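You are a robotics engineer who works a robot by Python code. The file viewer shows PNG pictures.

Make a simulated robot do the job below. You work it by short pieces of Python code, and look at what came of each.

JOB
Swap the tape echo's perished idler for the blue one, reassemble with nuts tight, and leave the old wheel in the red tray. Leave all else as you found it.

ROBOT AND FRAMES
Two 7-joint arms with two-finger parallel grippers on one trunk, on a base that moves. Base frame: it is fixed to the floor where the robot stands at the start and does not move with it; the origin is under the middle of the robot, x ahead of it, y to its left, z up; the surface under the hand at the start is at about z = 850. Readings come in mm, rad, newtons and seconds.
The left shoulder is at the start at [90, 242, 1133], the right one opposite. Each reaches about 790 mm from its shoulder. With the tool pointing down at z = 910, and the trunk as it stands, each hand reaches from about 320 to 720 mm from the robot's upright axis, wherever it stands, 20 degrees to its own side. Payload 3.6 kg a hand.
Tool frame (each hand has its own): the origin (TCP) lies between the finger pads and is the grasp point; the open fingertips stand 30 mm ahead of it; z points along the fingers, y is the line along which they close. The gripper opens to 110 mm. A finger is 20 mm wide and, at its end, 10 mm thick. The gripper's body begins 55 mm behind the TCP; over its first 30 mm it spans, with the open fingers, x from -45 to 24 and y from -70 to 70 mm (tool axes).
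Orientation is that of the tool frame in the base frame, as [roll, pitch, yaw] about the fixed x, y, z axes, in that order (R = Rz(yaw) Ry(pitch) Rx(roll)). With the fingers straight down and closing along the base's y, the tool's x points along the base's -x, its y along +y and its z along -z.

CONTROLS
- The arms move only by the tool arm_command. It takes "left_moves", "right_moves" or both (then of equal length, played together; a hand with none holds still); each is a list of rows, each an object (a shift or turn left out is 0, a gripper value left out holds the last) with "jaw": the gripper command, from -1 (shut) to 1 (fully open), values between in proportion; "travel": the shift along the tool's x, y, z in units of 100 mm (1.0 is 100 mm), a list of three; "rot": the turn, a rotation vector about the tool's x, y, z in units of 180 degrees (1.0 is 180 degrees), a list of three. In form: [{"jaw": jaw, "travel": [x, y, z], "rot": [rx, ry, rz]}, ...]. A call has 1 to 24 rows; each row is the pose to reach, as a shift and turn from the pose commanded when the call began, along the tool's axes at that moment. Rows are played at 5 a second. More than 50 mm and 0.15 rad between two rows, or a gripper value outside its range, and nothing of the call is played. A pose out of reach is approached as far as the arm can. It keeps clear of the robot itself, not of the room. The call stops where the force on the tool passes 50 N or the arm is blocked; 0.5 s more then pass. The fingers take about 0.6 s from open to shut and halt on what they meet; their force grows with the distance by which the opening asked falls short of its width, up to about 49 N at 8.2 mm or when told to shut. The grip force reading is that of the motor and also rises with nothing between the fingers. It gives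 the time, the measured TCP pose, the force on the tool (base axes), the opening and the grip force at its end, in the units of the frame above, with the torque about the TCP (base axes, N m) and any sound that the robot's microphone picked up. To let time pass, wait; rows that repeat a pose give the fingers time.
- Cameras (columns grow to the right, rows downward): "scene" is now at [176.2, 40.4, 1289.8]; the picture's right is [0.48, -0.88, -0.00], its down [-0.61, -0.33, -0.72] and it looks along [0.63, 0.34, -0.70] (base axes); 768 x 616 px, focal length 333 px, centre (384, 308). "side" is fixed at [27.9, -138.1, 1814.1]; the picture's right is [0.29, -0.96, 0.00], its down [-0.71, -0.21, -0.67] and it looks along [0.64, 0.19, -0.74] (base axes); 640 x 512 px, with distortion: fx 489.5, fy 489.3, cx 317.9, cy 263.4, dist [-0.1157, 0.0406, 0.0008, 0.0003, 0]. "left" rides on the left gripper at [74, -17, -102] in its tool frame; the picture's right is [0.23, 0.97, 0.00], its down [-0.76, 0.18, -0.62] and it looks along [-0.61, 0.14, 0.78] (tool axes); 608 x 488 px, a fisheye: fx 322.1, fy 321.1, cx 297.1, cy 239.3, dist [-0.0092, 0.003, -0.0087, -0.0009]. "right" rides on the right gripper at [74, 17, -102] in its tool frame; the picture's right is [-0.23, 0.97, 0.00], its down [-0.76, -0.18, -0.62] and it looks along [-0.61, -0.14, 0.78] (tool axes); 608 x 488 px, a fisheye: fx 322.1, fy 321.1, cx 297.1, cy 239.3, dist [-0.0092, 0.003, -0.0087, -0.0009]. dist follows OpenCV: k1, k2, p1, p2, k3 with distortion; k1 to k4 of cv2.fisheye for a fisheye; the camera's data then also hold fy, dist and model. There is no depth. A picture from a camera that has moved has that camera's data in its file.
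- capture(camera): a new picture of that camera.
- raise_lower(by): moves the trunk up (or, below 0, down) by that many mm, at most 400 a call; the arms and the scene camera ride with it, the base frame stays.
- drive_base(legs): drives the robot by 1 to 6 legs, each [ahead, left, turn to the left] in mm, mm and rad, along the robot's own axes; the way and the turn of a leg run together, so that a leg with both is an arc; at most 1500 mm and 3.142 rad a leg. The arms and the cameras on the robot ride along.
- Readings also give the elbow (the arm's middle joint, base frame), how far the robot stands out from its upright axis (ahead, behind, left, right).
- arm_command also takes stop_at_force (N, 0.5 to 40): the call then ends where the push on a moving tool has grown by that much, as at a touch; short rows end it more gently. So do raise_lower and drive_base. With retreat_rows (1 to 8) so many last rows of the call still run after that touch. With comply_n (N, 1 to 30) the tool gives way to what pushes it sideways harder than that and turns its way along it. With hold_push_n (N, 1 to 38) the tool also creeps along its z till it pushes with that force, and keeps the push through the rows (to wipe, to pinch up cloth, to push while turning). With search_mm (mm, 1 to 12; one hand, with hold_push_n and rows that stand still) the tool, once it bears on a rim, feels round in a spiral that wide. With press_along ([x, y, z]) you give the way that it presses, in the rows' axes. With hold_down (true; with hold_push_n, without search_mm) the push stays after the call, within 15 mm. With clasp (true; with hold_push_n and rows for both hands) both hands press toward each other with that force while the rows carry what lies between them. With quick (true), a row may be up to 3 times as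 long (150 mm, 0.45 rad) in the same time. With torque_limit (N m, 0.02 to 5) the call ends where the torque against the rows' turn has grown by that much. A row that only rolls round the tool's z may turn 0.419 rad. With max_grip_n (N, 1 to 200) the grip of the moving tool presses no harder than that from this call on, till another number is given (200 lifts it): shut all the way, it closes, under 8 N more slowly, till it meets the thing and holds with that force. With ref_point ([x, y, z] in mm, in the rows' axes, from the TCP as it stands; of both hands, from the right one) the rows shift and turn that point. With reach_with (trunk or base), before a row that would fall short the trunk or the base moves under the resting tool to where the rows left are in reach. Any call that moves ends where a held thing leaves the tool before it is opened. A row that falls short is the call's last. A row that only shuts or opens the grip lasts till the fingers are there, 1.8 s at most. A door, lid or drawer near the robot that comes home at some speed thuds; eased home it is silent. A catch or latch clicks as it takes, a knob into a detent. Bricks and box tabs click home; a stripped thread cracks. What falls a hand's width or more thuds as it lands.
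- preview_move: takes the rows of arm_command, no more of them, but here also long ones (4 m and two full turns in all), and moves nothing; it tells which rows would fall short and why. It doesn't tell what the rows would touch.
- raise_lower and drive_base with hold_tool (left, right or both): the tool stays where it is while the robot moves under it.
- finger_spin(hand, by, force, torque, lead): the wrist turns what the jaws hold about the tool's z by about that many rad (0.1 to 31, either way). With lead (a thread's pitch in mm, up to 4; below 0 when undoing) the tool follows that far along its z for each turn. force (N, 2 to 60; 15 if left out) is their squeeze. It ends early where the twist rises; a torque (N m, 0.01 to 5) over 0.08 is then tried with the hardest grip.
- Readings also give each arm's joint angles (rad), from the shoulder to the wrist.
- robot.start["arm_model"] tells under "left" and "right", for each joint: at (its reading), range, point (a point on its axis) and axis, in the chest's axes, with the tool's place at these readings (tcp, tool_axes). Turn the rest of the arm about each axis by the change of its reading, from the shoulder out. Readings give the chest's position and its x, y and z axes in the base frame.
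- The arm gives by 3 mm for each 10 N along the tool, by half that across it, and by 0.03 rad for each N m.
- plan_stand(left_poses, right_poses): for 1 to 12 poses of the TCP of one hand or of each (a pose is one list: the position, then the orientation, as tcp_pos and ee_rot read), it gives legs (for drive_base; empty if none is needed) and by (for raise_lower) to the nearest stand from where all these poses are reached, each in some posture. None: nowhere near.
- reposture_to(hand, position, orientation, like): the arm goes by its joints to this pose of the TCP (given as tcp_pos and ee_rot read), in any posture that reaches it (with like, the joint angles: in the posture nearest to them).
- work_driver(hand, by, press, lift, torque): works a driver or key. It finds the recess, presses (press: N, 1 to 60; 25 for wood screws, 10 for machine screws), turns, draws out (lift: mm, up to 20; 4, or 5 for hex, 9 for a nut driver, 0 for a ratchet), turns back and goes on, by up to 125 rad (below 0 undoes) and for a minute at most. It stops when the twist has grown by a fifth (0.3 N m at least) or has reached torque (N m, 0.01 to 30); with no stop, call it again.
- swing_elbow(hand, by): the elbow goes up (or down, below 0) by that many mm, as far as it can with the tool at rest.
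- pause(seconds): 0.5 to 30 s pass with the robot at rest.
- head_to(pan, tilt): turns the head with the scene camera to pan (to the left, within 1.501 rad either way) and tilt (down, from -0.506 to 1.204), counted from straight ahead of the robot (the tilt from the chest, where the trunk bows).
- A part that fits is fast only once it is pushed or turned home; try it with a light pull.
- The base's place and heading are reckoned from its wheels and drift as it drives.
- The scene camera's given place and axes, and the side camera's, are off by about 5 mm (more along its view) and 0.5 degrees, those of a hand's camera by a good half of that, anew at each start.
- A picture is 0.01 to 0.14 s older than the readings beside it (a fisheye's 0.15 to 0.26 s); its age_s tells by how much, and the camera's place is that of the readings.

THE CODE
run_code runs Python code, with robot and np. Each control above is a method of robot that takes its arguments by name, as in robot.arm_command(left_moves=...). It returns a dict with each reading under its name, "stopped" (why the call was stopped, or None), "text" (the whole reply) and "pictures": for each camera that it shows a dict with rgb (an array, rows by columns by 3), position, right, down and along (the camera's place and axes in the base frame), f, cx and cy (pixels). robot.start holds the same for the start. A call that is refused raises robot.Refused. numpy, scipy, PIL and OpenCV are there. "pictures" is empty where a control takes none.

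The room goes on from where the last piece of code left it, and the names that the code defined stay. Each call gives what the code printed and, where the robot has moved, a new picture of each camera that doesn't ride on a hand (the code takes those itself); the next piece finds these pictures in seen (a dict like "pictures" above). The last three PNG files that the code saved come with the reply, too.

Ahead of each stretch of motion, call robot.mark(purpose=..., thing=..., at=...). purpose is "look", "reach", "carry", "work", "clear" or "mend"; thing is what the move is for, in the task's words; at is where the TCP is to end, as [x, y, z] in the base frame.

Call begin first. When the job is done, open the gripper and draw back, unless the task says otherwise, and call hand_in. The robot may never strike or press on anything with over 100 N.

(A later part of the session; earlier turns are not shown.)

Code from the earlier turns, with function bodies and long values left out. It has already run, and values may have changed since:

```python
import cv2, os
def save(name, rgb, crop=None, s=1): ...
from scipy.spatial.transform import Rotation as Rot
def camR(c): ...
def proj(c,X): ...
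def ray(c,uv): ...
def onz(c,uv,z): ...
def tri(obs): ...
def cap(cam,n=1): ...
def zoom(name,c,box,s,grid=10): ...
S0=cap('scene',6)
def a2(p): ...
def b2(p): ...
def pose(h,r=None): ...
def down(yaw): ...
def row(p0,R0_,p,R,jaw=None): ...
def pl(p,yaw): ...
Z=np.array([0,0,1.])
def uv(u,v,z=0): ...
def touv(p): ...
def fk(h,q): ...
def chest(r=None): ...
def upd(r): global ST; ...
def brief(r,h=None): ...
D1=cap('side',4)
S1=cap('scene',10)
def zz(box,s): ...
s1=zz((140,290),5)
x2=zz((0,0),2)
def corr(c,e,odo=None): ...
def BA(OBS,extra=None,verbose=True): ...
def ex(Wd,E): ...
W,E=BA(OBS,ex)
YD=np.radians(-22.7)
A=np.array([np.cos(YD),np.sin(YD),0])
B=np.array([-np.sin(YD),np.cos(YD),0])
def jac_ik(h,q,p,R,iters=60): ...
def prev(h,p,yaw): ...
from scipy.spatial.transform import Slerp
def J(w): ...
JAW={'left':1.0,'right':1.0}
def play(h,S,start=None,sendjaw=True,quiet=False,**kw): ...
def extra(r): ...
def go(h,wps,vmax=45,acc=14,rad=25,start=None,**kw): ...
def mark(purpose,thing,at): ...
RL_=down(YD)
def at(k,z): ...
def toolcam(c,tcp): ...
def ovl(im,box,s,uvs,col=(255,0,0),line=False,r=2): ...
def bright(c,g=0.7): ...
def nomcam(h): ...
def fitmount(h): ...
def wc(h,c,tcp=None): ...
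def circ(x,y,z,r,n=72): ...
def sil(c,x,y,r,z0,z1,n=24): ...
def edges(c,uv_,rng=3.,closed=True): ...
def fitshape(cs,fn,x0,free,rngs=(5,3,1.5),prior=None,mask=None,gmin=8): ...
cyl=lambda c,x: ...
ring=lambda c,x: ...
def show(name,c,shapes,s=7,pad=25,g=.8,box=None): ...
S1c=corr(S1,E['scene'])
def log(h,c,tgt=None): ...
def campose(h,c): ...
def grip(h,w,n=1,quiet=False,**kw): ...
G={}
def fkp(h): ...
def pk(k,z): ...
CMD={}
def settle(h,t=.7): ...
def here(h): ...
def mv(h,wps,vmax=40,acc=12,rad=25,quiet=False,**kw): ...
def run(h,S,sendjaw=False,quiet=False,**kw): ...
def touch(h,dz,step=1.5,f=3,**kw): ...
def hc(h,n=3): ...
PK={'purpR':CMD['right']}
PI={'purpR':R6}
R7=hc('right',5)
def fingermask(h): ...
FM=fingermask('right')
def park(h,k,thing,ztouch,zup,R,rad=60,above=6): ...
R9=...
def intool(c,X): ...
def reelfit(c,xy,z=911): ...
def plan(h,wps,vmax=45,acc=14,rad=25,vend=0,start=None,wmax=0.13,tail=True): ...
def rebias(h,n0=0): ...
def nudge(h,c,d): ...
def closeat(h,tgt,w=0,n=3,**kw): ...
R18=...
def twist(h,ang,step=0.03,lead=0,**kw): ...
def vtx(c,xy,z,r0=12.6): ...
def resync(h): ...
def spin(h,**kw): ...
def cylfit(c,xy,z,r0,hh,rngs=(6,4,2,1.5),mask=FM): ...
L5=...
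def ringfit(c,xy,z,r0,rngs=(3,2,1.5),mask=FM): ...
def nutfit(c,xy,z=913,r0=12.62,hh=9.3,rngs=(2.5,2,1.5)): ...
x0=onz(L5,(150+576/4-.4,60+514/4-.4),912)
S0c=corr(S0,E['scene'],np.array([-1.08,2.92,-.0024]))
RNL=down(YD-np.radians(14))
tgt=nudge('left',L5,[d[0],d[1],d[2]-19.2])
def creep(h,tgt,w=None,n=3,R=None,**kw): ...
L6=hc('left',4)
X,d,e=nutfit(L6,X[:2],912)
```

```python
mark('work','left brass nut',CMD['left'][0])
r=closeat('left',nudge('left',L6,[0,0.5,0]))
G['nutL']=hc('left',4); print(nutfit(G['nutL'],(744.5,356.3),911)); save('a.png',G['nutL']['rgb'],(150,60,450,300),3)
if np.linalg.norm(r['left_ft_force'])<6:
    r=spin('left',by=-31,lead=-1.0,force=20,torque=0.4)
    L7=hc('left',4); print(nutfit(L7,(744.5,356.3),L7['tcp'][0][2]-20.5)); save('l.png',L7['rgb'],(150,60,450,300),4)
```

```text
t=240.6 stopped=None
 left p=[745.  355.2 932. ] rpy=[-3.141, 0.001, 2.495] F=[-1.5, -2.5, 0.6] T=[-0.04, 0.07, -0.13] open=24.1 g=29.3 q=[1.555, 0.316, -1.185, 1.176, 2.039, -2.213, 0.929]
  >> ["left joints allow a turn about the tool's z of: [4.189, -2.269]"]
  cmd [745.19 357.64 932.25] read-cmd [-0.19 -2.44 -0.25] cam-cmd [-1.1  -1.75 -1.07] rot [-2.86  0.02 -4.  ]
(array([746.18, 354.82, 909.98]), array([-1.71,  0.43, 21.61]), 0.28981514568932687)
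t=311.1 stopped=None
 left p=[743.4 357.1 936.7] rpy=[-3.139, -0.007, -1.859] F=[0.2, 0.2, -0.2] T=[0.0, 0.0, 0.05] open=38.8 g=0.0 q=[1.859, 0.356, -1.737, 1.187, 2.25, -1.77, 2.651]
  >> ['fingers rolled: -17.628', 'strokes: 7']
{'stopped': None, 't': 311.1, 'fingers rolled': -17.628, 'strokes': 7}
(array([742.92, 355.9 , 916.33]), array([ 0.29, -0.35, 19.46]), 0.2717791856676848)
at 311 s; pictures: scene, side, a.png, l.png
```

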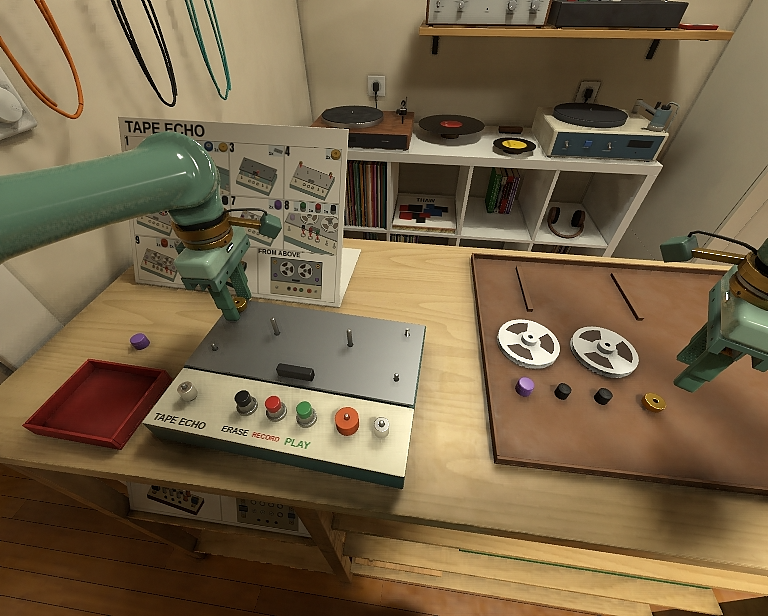

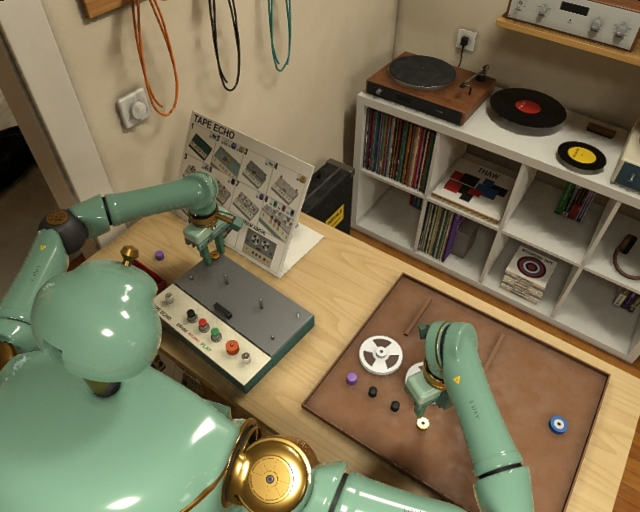

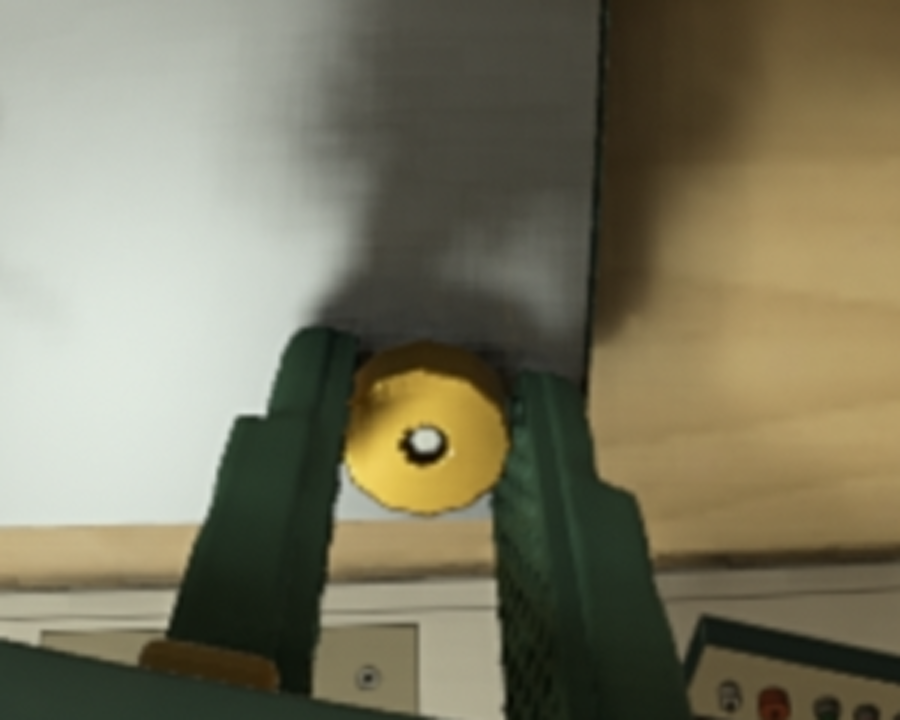

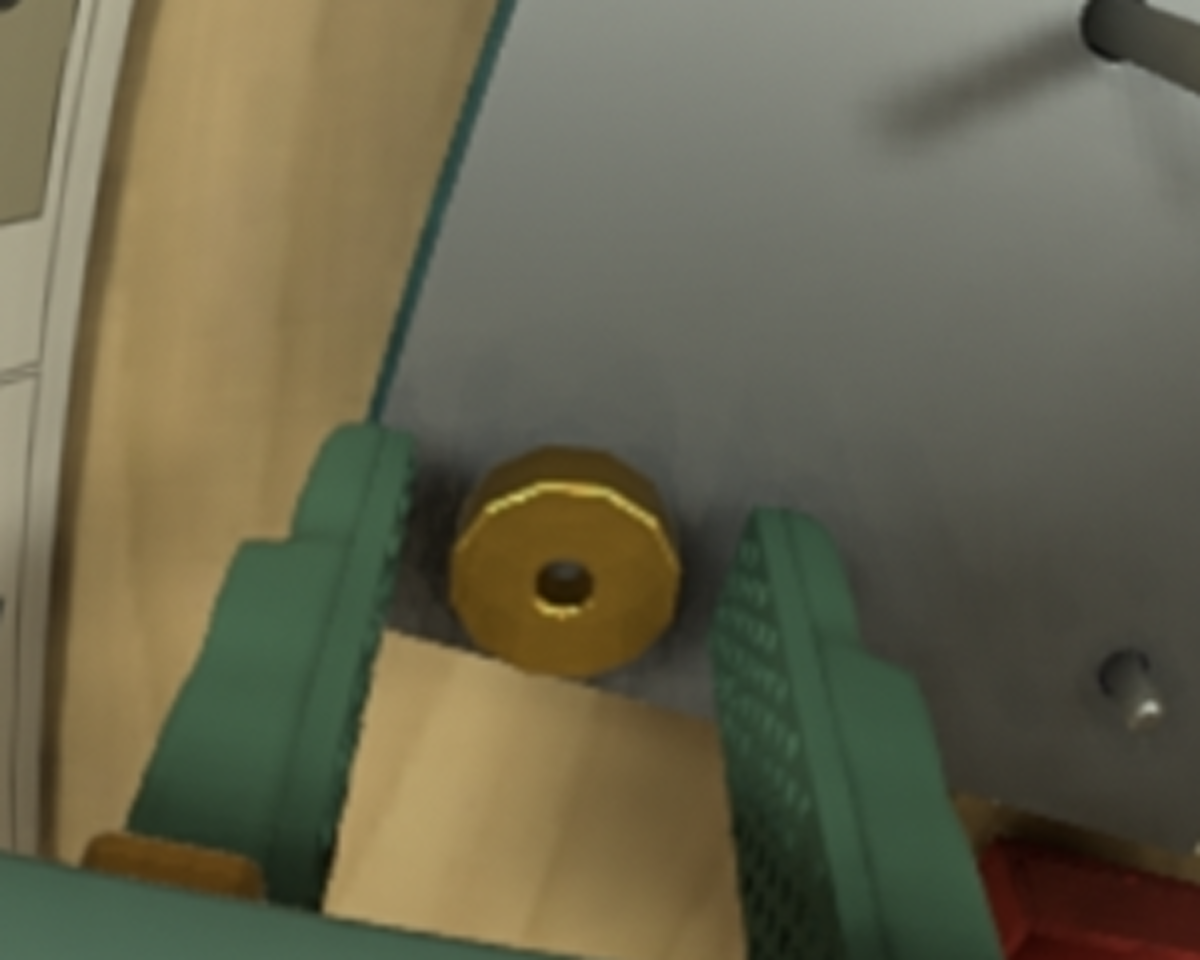

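```python
r=spin('left',by=-31,lead=-1.0,force=15)
L8=hc('left',4); print(nutfit(L8,(743.5,356),L8['tcp'][0][2]-21)); save('l.png',L8['rgb'],(150,60,450,300),4)
```

```text
t=352.2 stopped=it has come off its thread and is still held
 left p=[743.4 355.6 941.4] rpy=[-3.14, -0.004, -1.505] F=[-0.3, -1.1, -1.0] T=[-0.06, -0.01, -0.02] open=23.5 g=13.8 q=[1.908, 0.346, -1.808, 1.182, 2.297, -1.733, 2.979]
  >> ['fingers rolled: -9.774', 'strokes: 4', 'stopped: it has come off its thread and is still held']
{'stopped': 'it has come off its thread and is still held', 't': 352.2, 'fingers rolled': -9.774, 'strokes': 4}
(array([742.41, 356.86, 920.98]), array([-0.92,  0.33, 19.84]), 0.21143841483006542)
at 352 s; pictures: scene, side, l.png
```

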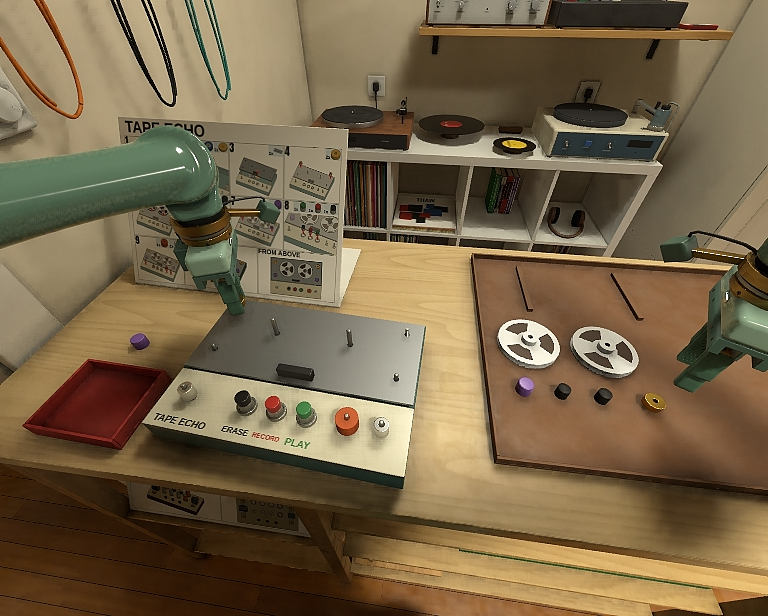

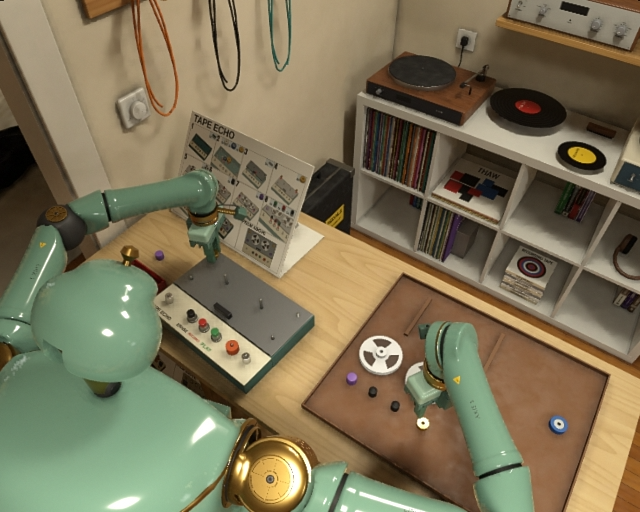

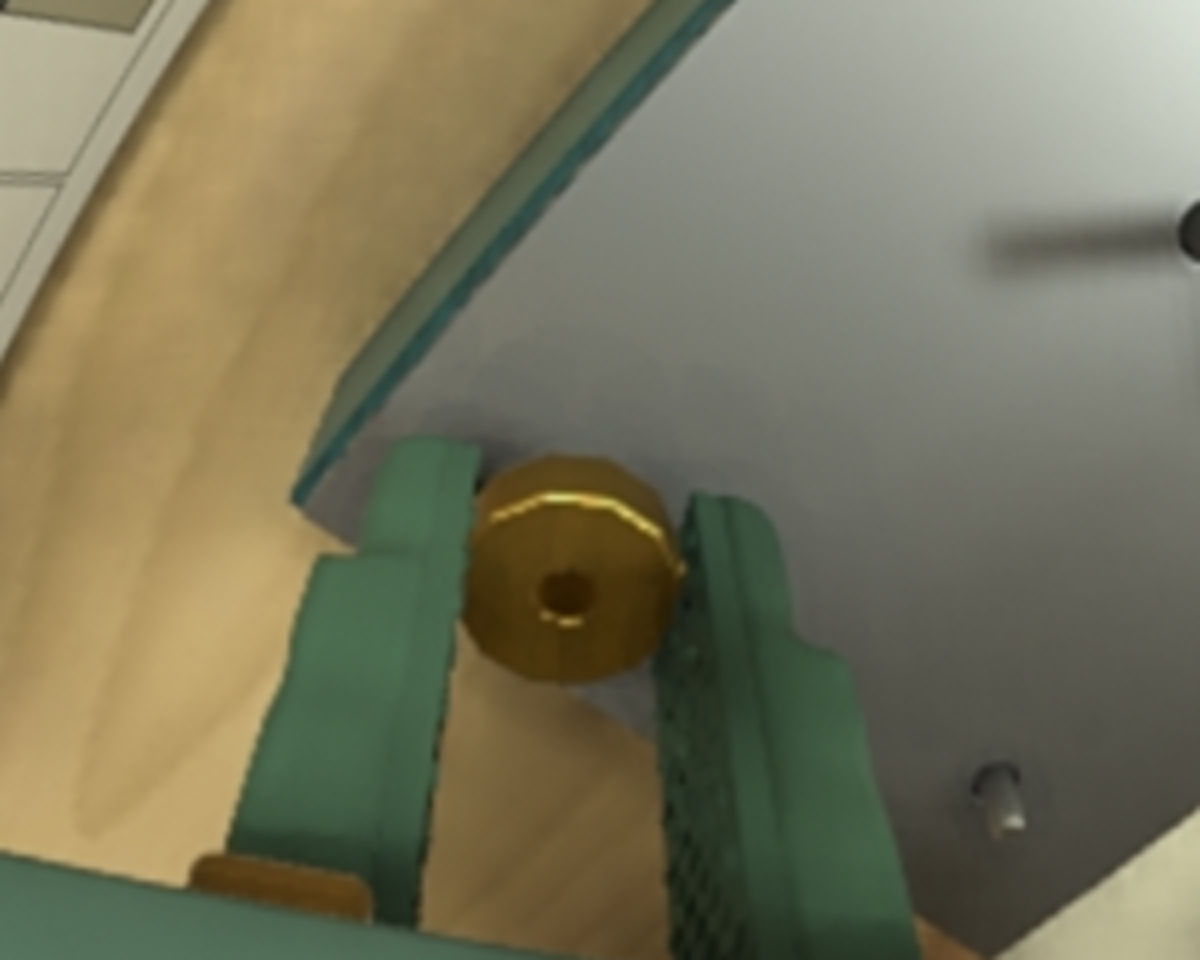

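```python
G['nutL_off']=L8
p,R=CMD['left']; mark('carry','left brass nut',pk('nutL',884))
print(robot.preview_move(left_moves=[row(p,R,p+[0,0,28],R)])['text'])
r=mv('left',[(p+[0,0,12],),(p+[0,0,28],R*Rot.from_rotvec([0,0,0.12]))],vmax=8,acc=3,rad=0,stop_at_force=8)
L9=hc('left',4); save('a.png',L9['rgb'],(150,60,450,300),4)
if not r['stopped']:
    S=plan('left',[(pk('nutL',965),RL_),(pk('nutL',891),)],45,14,40,start=CMD['left'],wmax=0.145); print(len(S))
    r=run('left',S)
    if not r['stopped']:
        r=touch('left',-14); PK['nutL']=CMD['left']; PI['nutL']=hc('left',3); save('l.png',PI['nutL']['rgb'],(100,40,500,320),2)
```

```text
every row is in reach
t=354.4 stopped=None
 left p=[744.4 355.8 968.2] rpy=[3.139, -0.004, -1.624] F=[0.4, 0.6, -0.9] T=[0.01, 0.0, 0.0] open=23.1 g=32.2 q=[1.944, 0.34, -1.777, 1.168, 2.349, -1.81, 2.889]
  >> ["left joints allow a turn about the tool's z of: [6.283, -0.524]"]
  cmd [742.79 356.03 968.82] read-cmd [ 1.61 -0.23 -0.62] cam-cmd [-0.27 -1.22  0.04] rot [-0.96  5.3   2.05]
21
t=358.9 stopped=None
 left p=[732.7 465.1 893. ] rpy=[3.141, 0.001, 2.745] F=[0.7, 0.0, -0.3] T=[0.01, -0.01, 0.02] open=23.1 g=32.9 q=[1.567, 0.621, -1.374, 1.325, 2.025, -1.951, 0.927]
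  >> ["left joints allow a turn about the tool's z of: [4.189, -2.269]"]
  cmd [731.16 465.57 891.  ] read-cmd [ 1.54 -0.47  2.  ] cam-cmd [ 1.82  1.01 -0.21] rot [-0.15 -2.57  2.75]
t=361.2 stopped=stopped in row 9 (left hand): the force on the tool changed by as much as was asked; the commanded pose now lies on the row's line, as far along as the tool got
 left p=[730.9 464.6 882.8] rpy=[3.141, 0.003, 2.745] F=[0.3, -0.4, -0.9] T=[-0.01, 0.02, 0.0] open=23.1 g=32.6 q=[1.548, 0.618, -1.372, 1.316, 2.002, -1.932, 0.913]
  >> ["left joints allow a turn about the tool's z of: [4.189, -2.269]", "stopped in row 9 (left hand): the force on the tool changed by as much as was asked; the commanded pose now lies on the row's line, as far along as the tool got"]
  cmd [731.16 465.57 882.8 ] read-cmd [-0.26 -0.97  0.  ] cam-cmd [ 0.46  0.02 -0.74] rot [-0.81 -2.01  2.38]
at 361 s; pictures: scene, side, a.png, l.png
```

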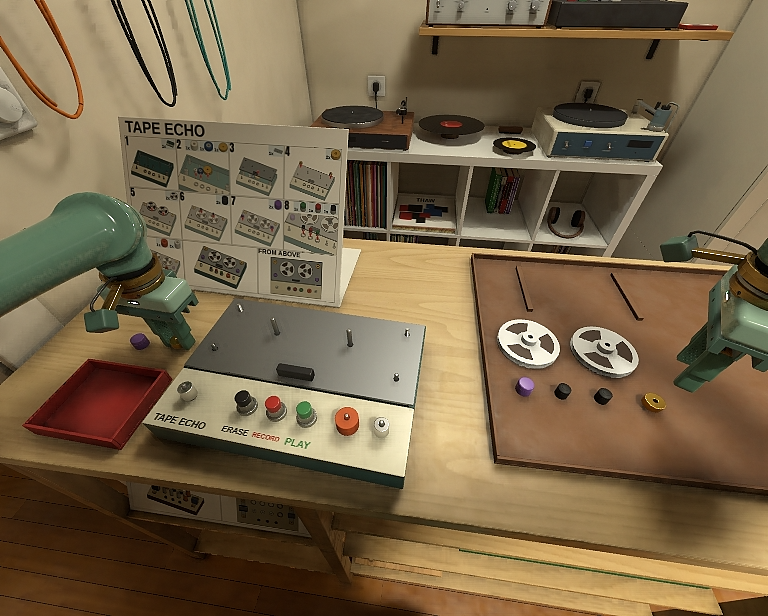

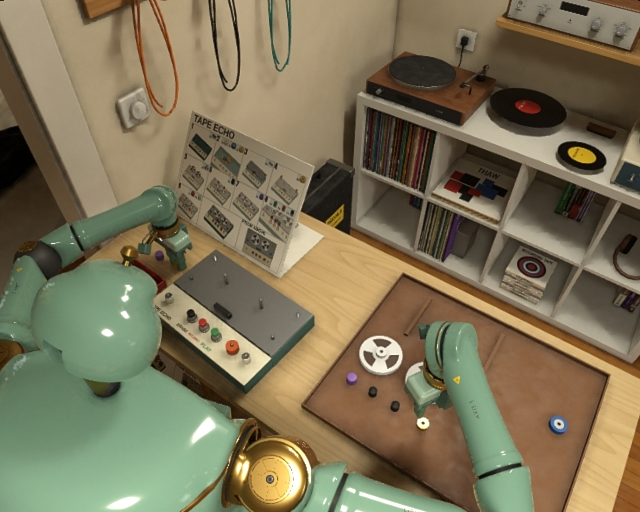

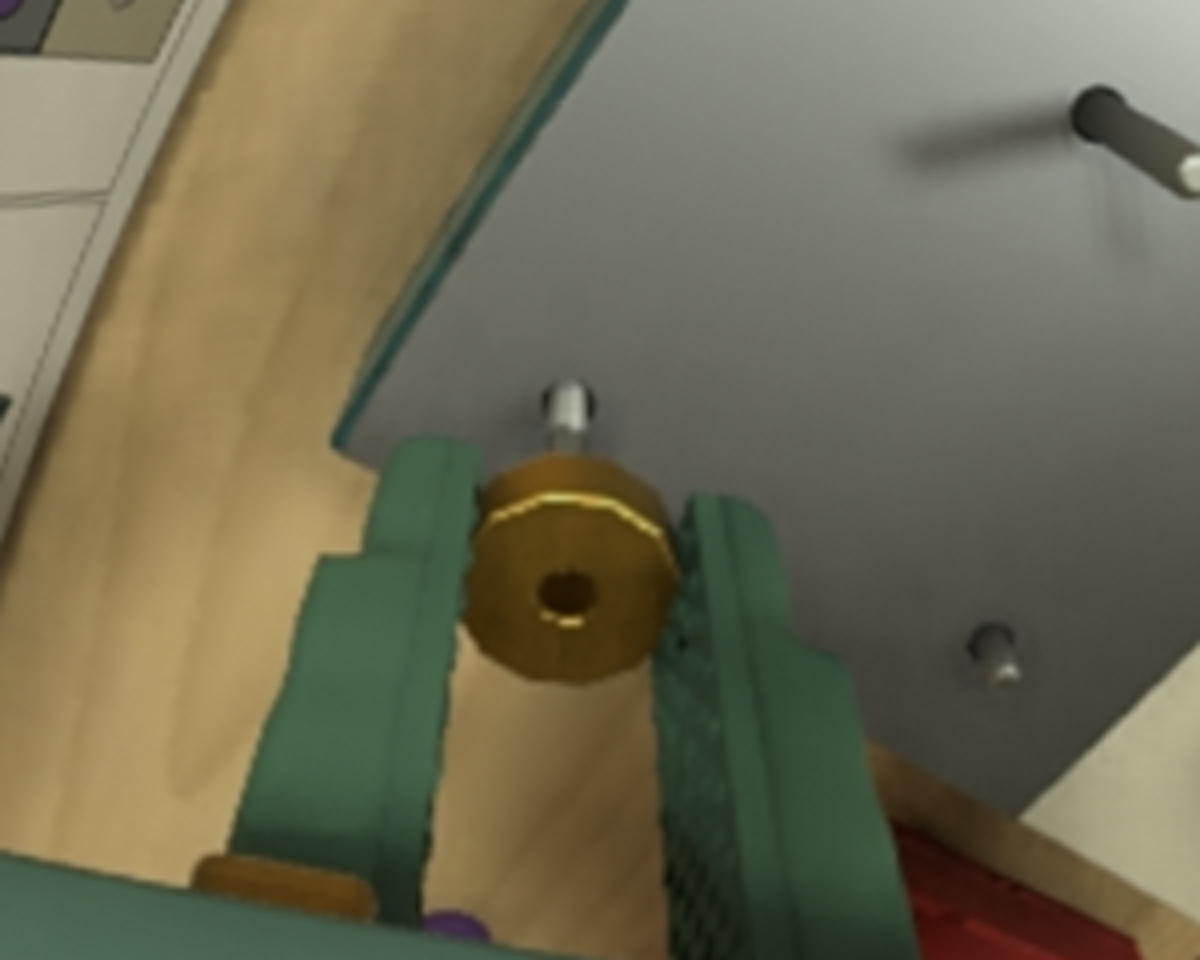

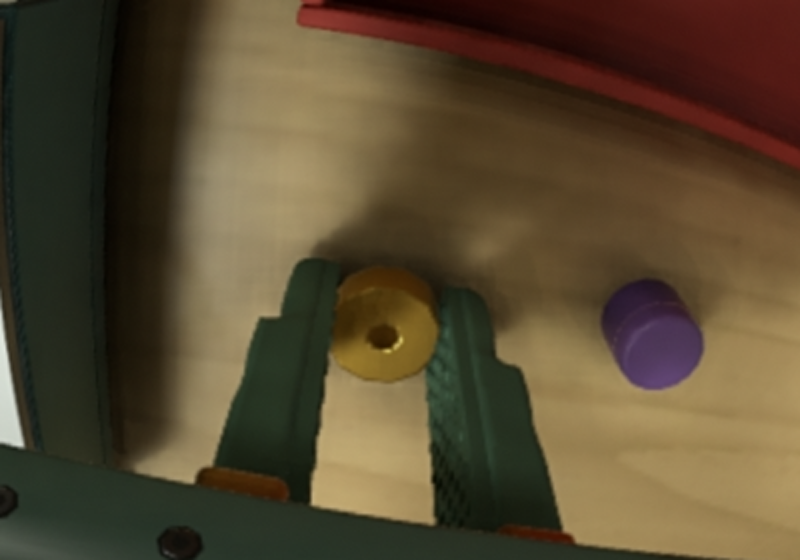

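```python
p,R=CMD['left']; mark('clear','left brass nut',uv(500,730,985)); grip('left',36,quiet=True)
r=mv('left',[(p+[0,0,70],),(uv(505,725,985),)],vmax=30,acc=12,rad=30,quiet=True); print(r['stopped'])
def toab(p): p=np.array(p); return np.array([p@A,p@B,p[2]])
def ab(a,b,z=0): return a*A+b*B+z*Z
c3x=zz((100,40),3)
for z in (910,913,916):
    print(z,[toab(onz(R7,c3x(u),z)).round(1) for u in [(925,443),(968,438),(970,610),(928,615)]],[toab(onz(R9,c3x(u),z-4)).round(1) for u in [(903,128),(957,120)]])
    print('   S1',[toab(onz(S1c,s1(u),z)).round(1) for u in [(705,371),(870,397),(862,425),(697,398)]])
for k in ['red','green','black','seamR','seamL','BRtop']: print(k,toab(W[k]))
print(toab([635.3,187.5,0]),toab([679.7,295.3,0]),toab([638.6,101.1,0]),toab([743.8,355.8,0]),toab([564,134.3,0]),toab([667.5,384.8,0]))
```

```text
None
910 [array([451.1, 453.8, 910. ]), array([441.2, 454.4, 910. ]), array([440.3, 503.5, 910. ]), array([451.3, 502.6, 910. ])] [array([451.1, 502.7, 906. ]), array([440.6, 502.3, 906. ])]
   S1 [array([456. , 501.9, 910. ]), array([456.7, 454.3, 910. ]), array([447.6, 453.3, 910. ]), array([447.1, 500.4, 910. ])]
913 [array([451.9, 452. , 913. ]), array([442.2, 452.5, 913. ]), array([441.3, 500.8, 913. ]), array([452.1, 499.8, 913. ])] [array([451.9, 502. , 909. ]), array([441.6, 501.7, 909. ])]
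   S1 [array([454.1, 500.4, 913. ]), array([454.7, 453.1, 913. ]), array([445.7, 452.1, 913. ]), array([445.3, 498.9, 913. ])]
916 [array([452.7, 450.1, 916. ]), array([443.2, 450.6, 916. ]), array([442.3, 498. , 916. ]), array([452.9, 497.1, 916. ])] [array([452.7, 501.3, 912. ]), array([442.6, 501. , 912. ])]
   S1 [array([452.1, 498.9, 916. ]), array([452.8, 452. , 916. ]), array([443.9, 451. , 916. ]), array([443.4, 497.4, 916. ])]
red [395.15 483.96 918.03]
green [393.84 442.11 921.42]
black [393.5  521.22 921.41]
seamR [433.87 313.5  893.58]
seamL [433.48 640.86 893.54]
BRtop [576.49 312.69 897.31]
[513.73 418.14   0.  ] [513.09 534.73   0.  ] [550.12 339.71   0.  ] [548.88 615.28   0.  ] [468.48 341.55   0.  ] [467.3  612.58   0.  ]
at 364 s; pictures: scene, side
```

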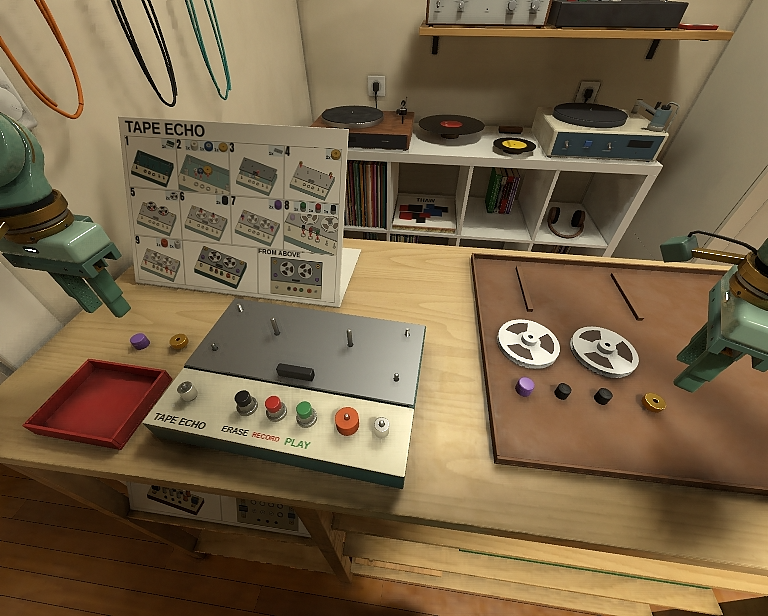

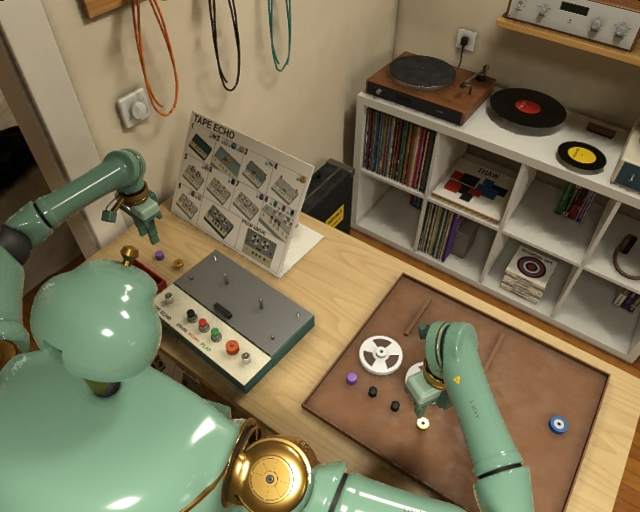

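```python
RD=down(YD+np.pi/2+0.004)
t=ab(447,476.5); mark('reach','deck plate',t+[0,0,930])
S=plan('right',[(t+[0,0,990],RD,26),(t+[0,0,948],)],45,14,45,start=CMD['right'],wmax=0.145); print(len(S))
pv=robot.preview_move(right_moves=[row(*CMD['right'],s[0],s[1]) for s in S[::2]+[S[-1]]])['text']; print(pv)
if pv.startswith('every'):
    r=run('right',S,True)
    R24=hc('right',6); save('r.png',R24['rgb'],s=2); L10=hc('left',5); save('l.png',L10['rgb'],s=2)
```

```text
25
every row is in reach
t=369.7 stopped=None
 right p=[595.4 269.1 944.2] rpy=[3.138, -0.01, -1.958] F=[0.0, -0.6, -0.4] T=[0.0, -0.01, 0.05] open=25.7 g=0.1 q=[1.773, 0.084, -1.552, 1.55, -2.201, 1.951, 2.786]
  >> ["right joints allow a turn about the tool's z of: [0.524, -5.934]"]
  cmd [596.26 267.09 948.  ] read-cmd [-0.86  2.01 -3.8 ] cam-cmd [-0.47  0.78 -3.98] rot [-7.26  5.82  1.32]
at 370 s; pictures: scene, side, r.png, l.png
```

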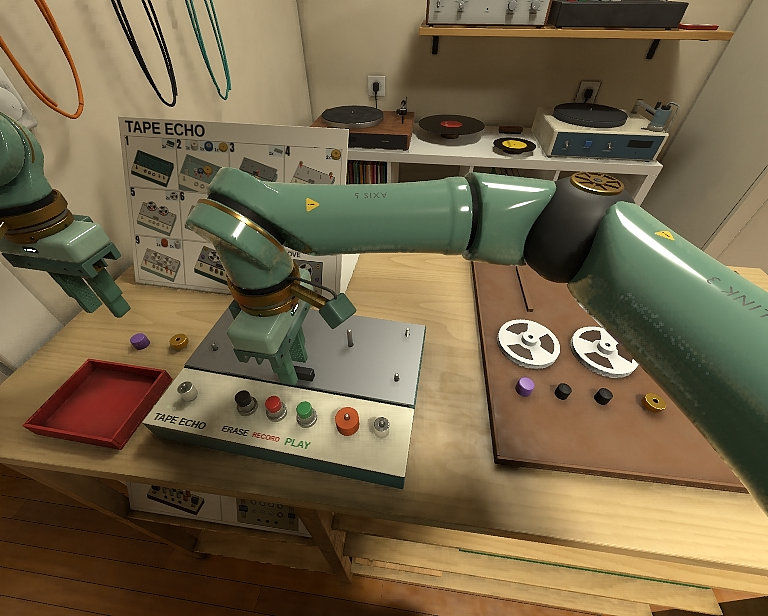

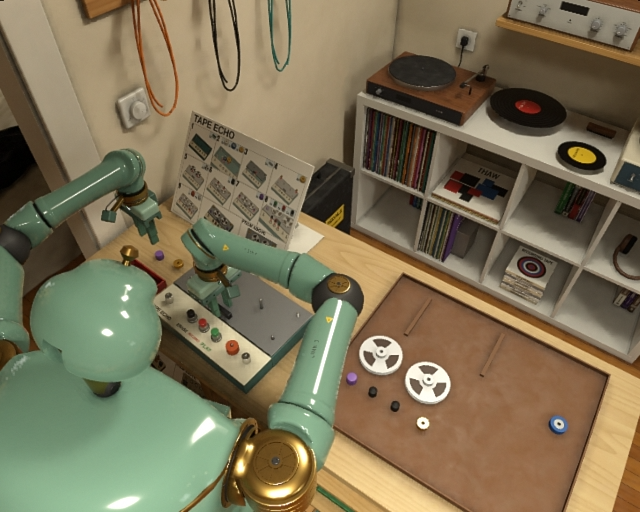

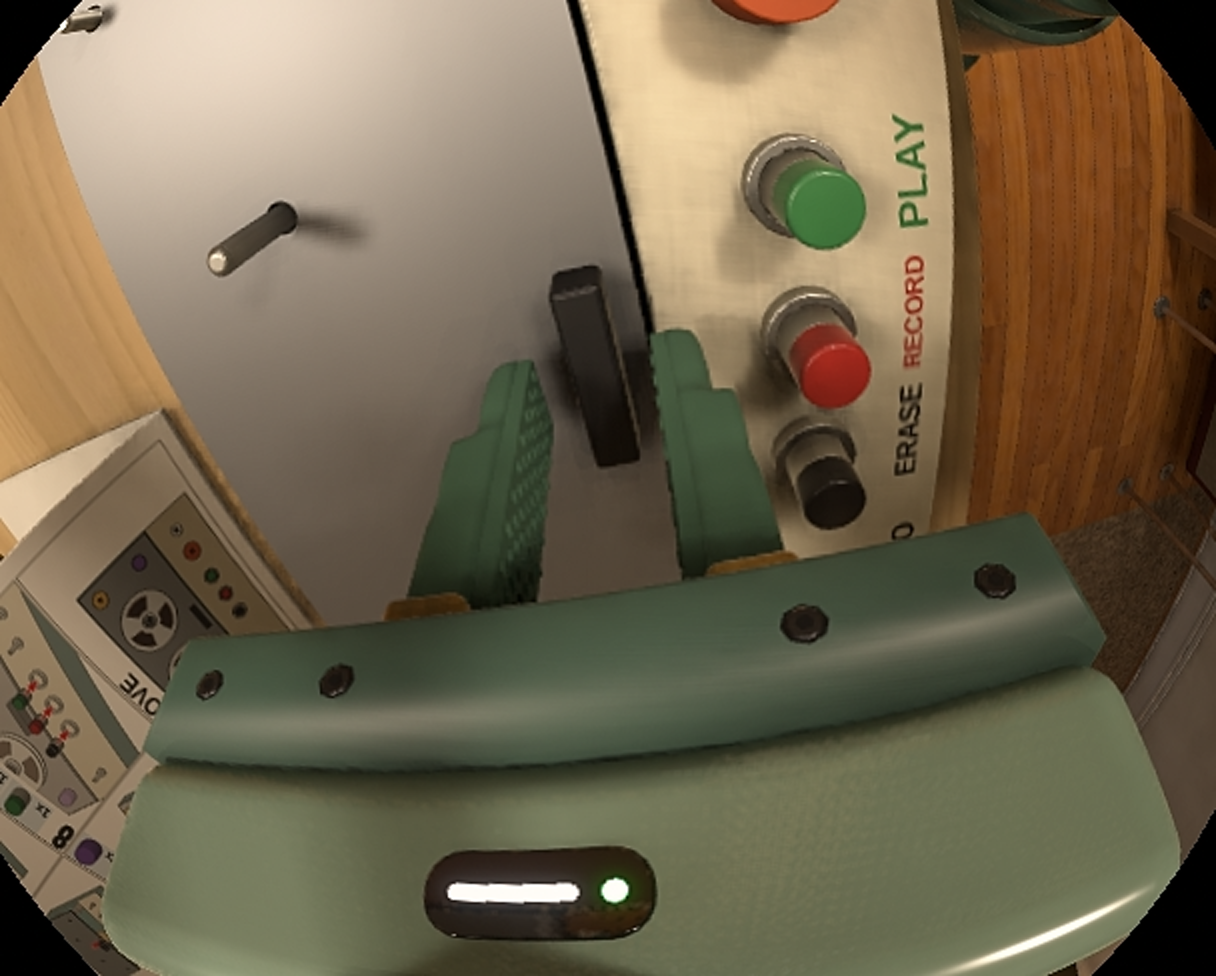

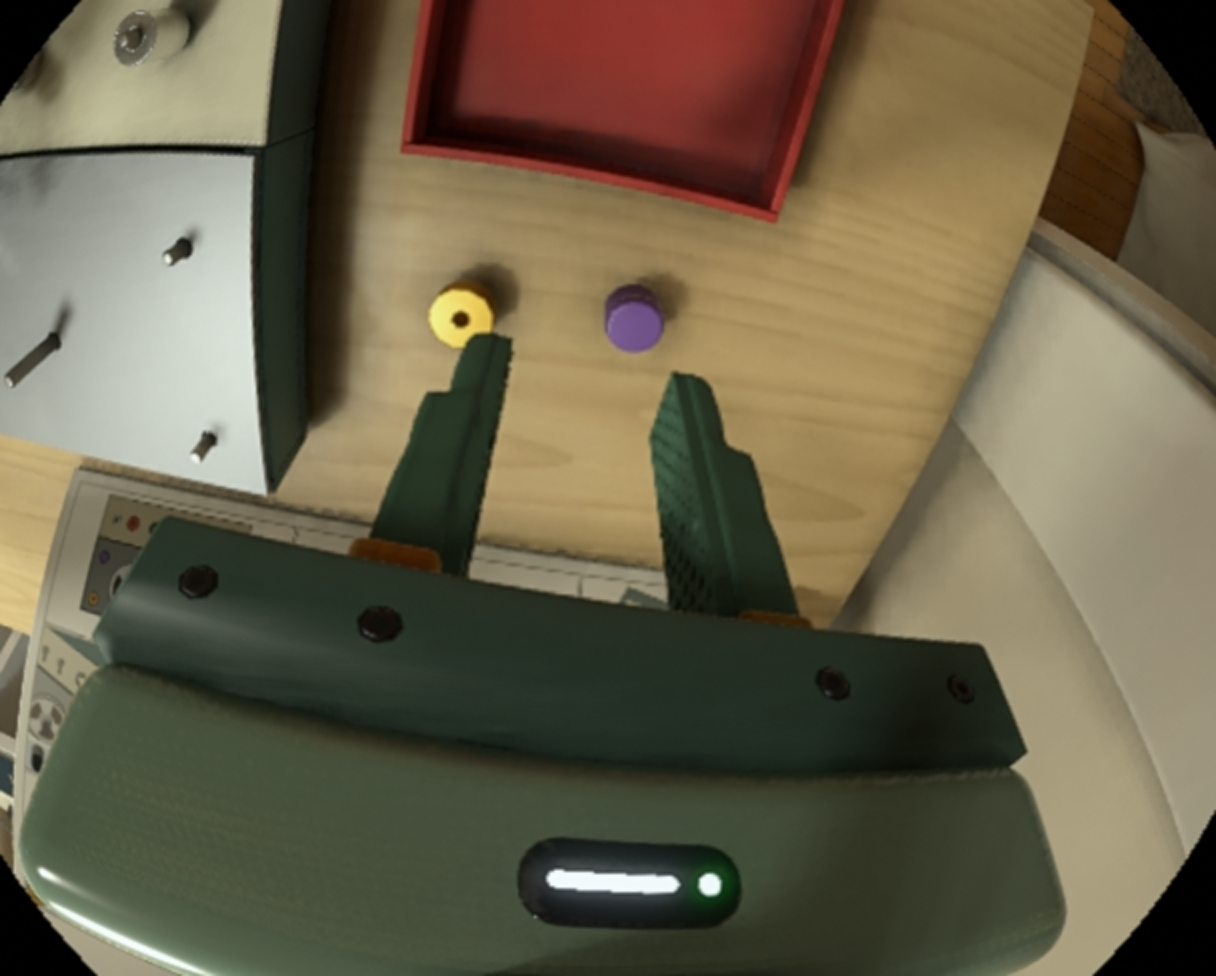

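```python
def poly(pts_,n=10):
    pts_=np.array(pts_,float); out=[]
    for i in range(len(pts_)):
        a,b=pts_[i],pts_[(i+1)%len(pts_)]; m=n[i] if np.ndim(n) else n; out+= [a+(b-a)*t for t in np.linspace(.15,.85,m)]
    return np.array(out)
def handle(c,x):
    cx,cy,zt,yaw,w,l,hh=x; a=np.array([np.cos(yaw),np.sin(yaw),0]); b=np.array([-np.sin(yaw),np.cos(yaw),0]); o=np.array([cx,cy,zt]); dz=np.array([0,0,hh])
    V_=np.array([o+sa*a*w/2+sb*b*l/2-k*dz for sa in(1,-1) for sb in (1,-1) for k in (0,1)]); hull=cv2.convexHull(proj(c,V_).astype(np.float32),returnPoints=False).ravel()
    return poly(V_[HULL if HULL is not None else hull],8)
HULL=None
x0=[*ab(447,476.5)[:2],913.5,YD+.004,11,50,15]
def hullof(c,x):
    cx,cy,zt,yaw,w,l,hh=x; a=np.array([np.cos(yaw),np.sin(yaw),0]); b=np.array([-np.sin(yaw),np.cos(yaw),0]); o=np.array([cx,cy,zt]); dz=np.array([0,0,hh])
    V_=np.array([o+sa*a*w/2+sb*b*l/2-k*dz for sa in(1,-1) for sb in (1,-1) for k in (0,1)]); return cv2.convexHull(proj(c,V_).astype(np.float32),returnPoints=False).ravel()
HULL=hullof(R24,x0)
xh,e,_=fitshape(R24,handle,x0,[0,1,3,4,5],rngs=(4,2,1.5),gmin=5); print(xh,e,toab(xh[:3]),xh[3]-YD,intool(R24,xh[:3]))
show('a.png',R24,[handle(R24,xh)],s=7,pad=20,g=.55)
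print('spindle hole',toab(onz(R24,x2((283,217)),898)),'tip',toab(onz(R24,x2((218,262)),931)))
for k,u in dict(green=(826,208),red=(836,373),black=(833,499)).items(): print(k,fitshape(R24,ring,[*onz(R24,x2(u),921.4)[:2],9,921.4],[0,1,2],rngs=(3,2,1.5))[:2],W[k])
```

```text
[596.2  268.52 913.5   -0.39  10.08  47.92  15.  ] 0.1868510416832425 [446.39 477.8  913.5 ] 0.011179405099916218 [-0.55 -0.64 30.6 ]
spindle hole [511.95 421.01 898.  ] tip [511.76 420.89 931.  ]
green (array([532.87, 257.37,   8.41, 921.4 ]), 0.2398792308135696) [533.94 255.88 921.42]
red (array([547.73, 293.37,   8.49, 921.4 ]), 0.21410691364839451) [551.3  293.99 918.03]
black (array([562.8 , 330.05,   8.12, 921.4 ]), 0.2734983760098068) [564.16 328.99 921.41]
at 370 s; pictures: a.png
```

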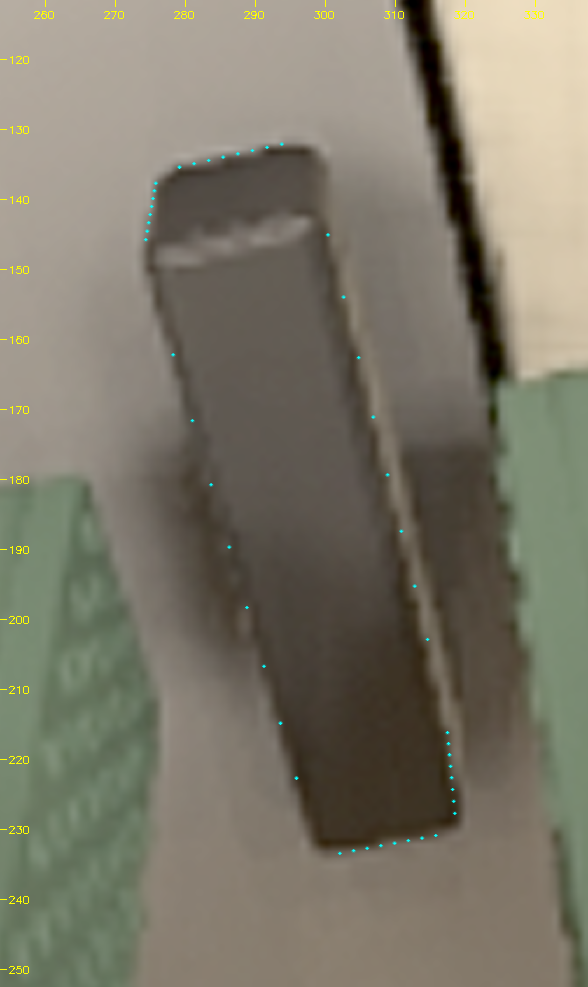

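```python
def rest(h,t=.5,q=False):
    r=upd(robot.pause(seconds=t))
    if not q: print('rest',r['t'],np.array(r[h+'_tcp_pos'])-CMD[h][0],r[h+'_ee_rot'],'F',r.get(h+'_mean force'),'T',r[h+'_torque'])
    return r
r=rest('right')
R25=hc('right',6); print(R25['tcp'][0],R25['tcp'][0]-CMD['right'][0],R24['tcp'][0])
HULL=hullof(R25,x0)
xh,e,_=fitshape(R25,handle,xh,[0,1,3,4,5],rngs=(5,3,2,1.5),gmin=5); print(xh,e,toab(xh[:3]),xh[3]-YD,intool(R25,xh[:3]))
d=np.abs(R25['rgb'].astype(int)-R24['rgb']).astype(np.uint8); save('a.png',np.clip(d*3,0,255).astype(np.uint8),s=2)
for k,u in dict(green=(826,208),red=(836,373),black=(833,499)).items(): print(k,fitshape(R25,ring,[*onz(R24,x2(u),921.4)[:2],8.4,921.4],[0,1,2],rngs=(5,3,2,1.5))[:2],W[k])
```

```text
rest 370.2 [-0.86  2.01 -3.9 ] [3.138, -0.01, -1.958] F [0.46, -0.31, 0.01] T [0.0, 0.02, -0.02]
[595.59 268.53 944.  ] [-0.67  1.44 -4.  ] [595.6  268.49 944.11]
[596.81 268.4  913.5   -0.39  10.24  48.05  15.  ] 0.23618400917216034 [447.   477.92 913.5 ] 0.006307581325476985 [-0.63 -1.27 30.49]
green (array([533.13, 257.23,   8.45, 921.4 ]), 0.25765135839786557) [533.94 255.88 921.42]
red (array([548.19, 293.43,   8.48, 921.4 ]), 0.228055763326272) [551.3  293.99 918.03]
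black (array([563.16, 330.19,   8.04, 921.4 ]), 0.2908853059702147) [564.16 328.99 921.41]
at 370 s; pictures: scene, side, a.png
```

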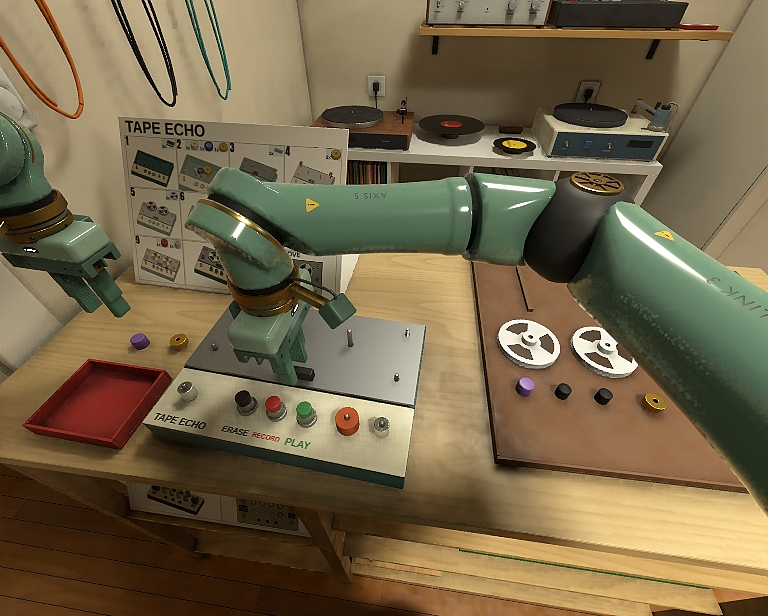

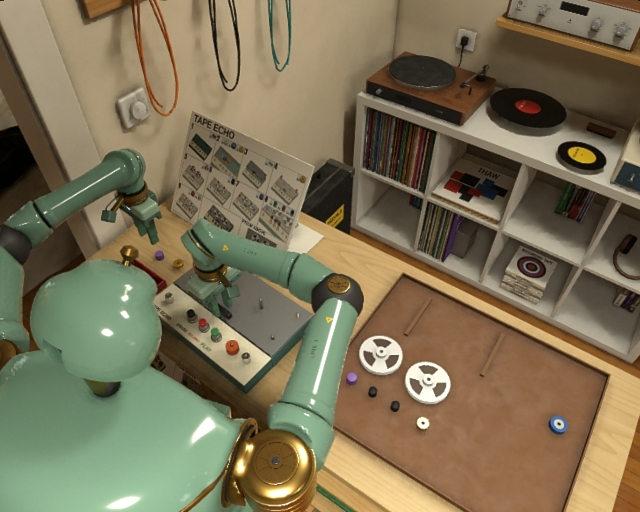

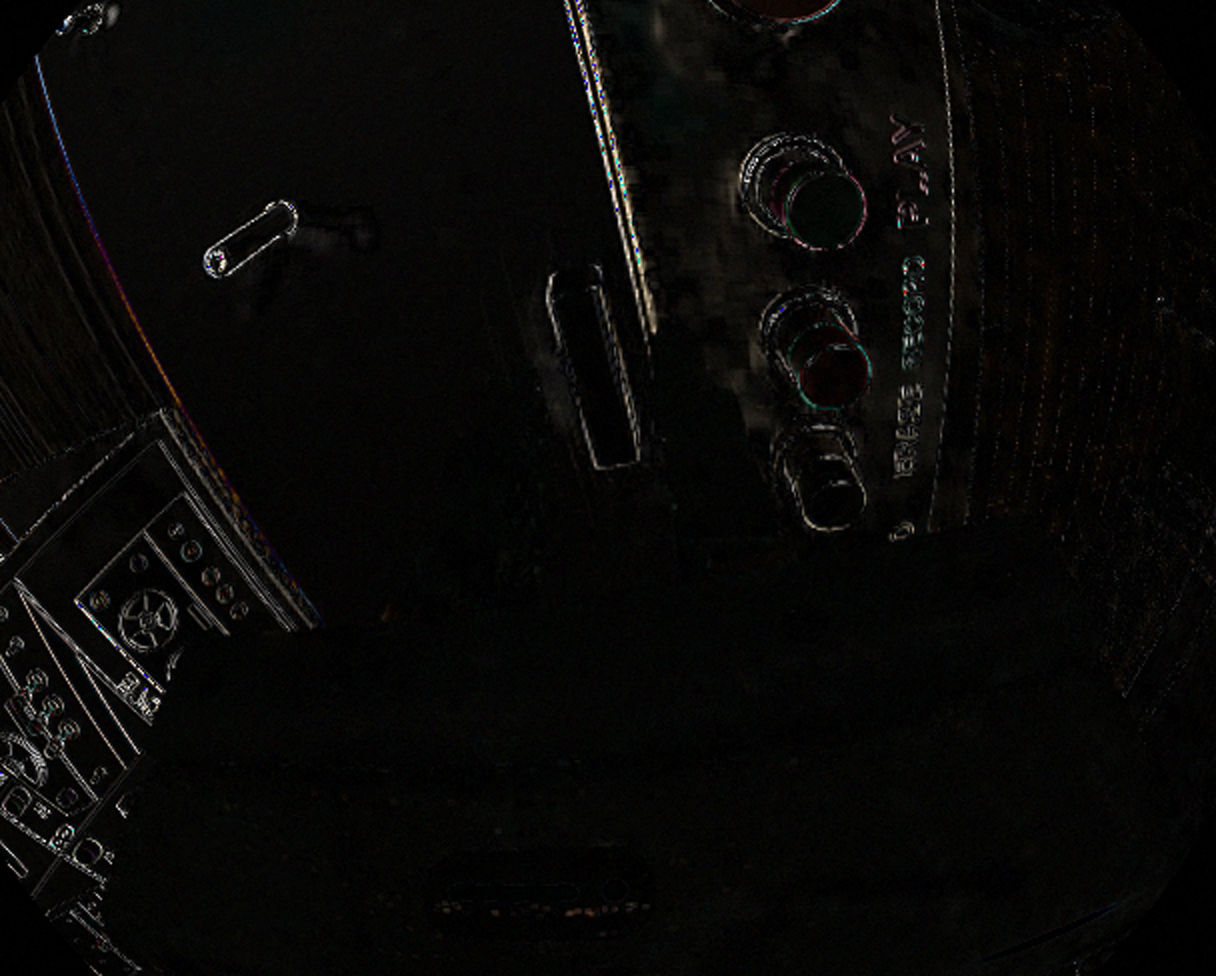

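```python
def shift(a,b,box):
    x0_,y0_,x1_,y1_=box; g=lambda c:cv2.cvtColor(c['rgb'],cv2.COLOR_RGB2GRAY).astype(np.float32)
    T_=g(a)[y0_:y1_,x0_:x1_]; M=np.array([[1,0,x0_],[0,1,y0_]],np.float32)
    try: cc,M=cv2.findTransformECC(T_,g(b),M,cv2.MOTION_TRANSLATION,(3,100,1e-5),None,3); return np.round([M[0,2]-x0_,M[1,2]-y0_,cc],2)
    except Exception as ex: return None
D2=cap('side',8); S5=cap('scene',8)
for n,b in dict(front=(222,335,258,395),text=(172,322,215,355),card=(180,115,300,200),mat=(395,268,440,340),shelf=(380,130,520,220)).items(): print('side',n,shift(D1,D2,b))
for n,b in dict(frontR=(330,400,420,490),frontL=(140,385,215,445),card=(125,120,340,180),tray=(25,355,140,450),mat=(480,420,560,470),shelf=(400,100,530,160)).items(): print('scene',n,shift(S1,S5,b))
print({k:np.round(S5[k],4).tolist() for k in ('position','right','along')},{k:np.round(S1[k],4).tolist() for k in ('position','right','along')})
```

```text
side front [ 0.12 -0.11  0.97]
side text [0.18 0.1  0.94]
side card [-0.02 -0.    1.  ]
side mat [0.23 0.01 0.85]
side shelf [-0.12  0.01  0.86]
scene frontR [0.71 0.01 0.95]
scene frontL [-2.13  0.05  0.93]
scene card [-1.26 -2.25  0.98]
scene tray [-3.37 -0.37  0.96]
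scene mat [0.24 0.27 0.5 ]
scene shelf [ 0.37 -0.9   1.  ]
{'position': [317.7, 209.5, 1284.7], 'right': [-0.2034, -0.9791, 0.0003], 'along': [0.6948, -0.1445, -0.7045]} {'position': [315.5, 209.3, 1289.0], 'right': [-0.2032, -0.9791, 0.0001], 'along': [0.6949, -0.1443, -0.7045]}
at 370 s; pictures: none, as the robot has not moved
```

```python
CMD['right']=(CMD['right'][0]+[-0.6,1.0,-3.0],Rot.from_rotvec([-.004,.003,0])*CMD['right'][1])
tgt=np.array([*ab(446.9,477.3)[:2],930.3]); r=mv('right',[(tgt,RD,20)],vmax=6,acc=3,stop_at_force=4)
R26=hc('right',4); HULL=hullof(R26,xh)
xh2,e,_=fitshape(R26,handle,xh,[0,1,2,3],rngs=(4,2,1.5),gmin=5,mask=FM); d=intool(R26,xh2[:3]); print(xh2,e,toab(xh2[:3]),xh2[3]-YD,d)
show('a.png',R26,[handle(R26,xh2)],s=6,pad=30,g=.55)
```

```text
t=372.1 stopped=stopped in row 6 (right hand): the force on the tool changed by as much as was asked; the commanded pose now lies on the row's line, as far along as the tool got
 right p=[596.1 268.9 929.3] rpy=[-3.139, -0.005, -1.959] F=[0.7, -0.9, 2.1] T=[0.0, -0.01, 0.01] open=20.8 g=0.0 q=[1.745, 0.086, -1.564, 1.552, -2.222, 1.923, 2.8]
  >> ["right joints allow a turn about the tool's z of: [0.524, -5.934]", "stopped in row 6 (right hand): the force on the tool changed by as much as was asked; the commanded pose now lies on the row's line, as far along as the tool got"]
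  cmd [596.48 267.87 930.3 ] read-cmd [-0.38  1.03 -1.  ] cam-cmd [-0.05 -1.04  0.56] rot [-5.3  -1.86  2.38]
[596.33 267.84 913.06  -0.39  10.24  48.05  15.  ] 0.20833902413402666 [446.78 477.22 913.06] 0.008168921066938895 [-0.08 -0.02 17.02]
at 372 s; pictures: scene, side, a.png
```

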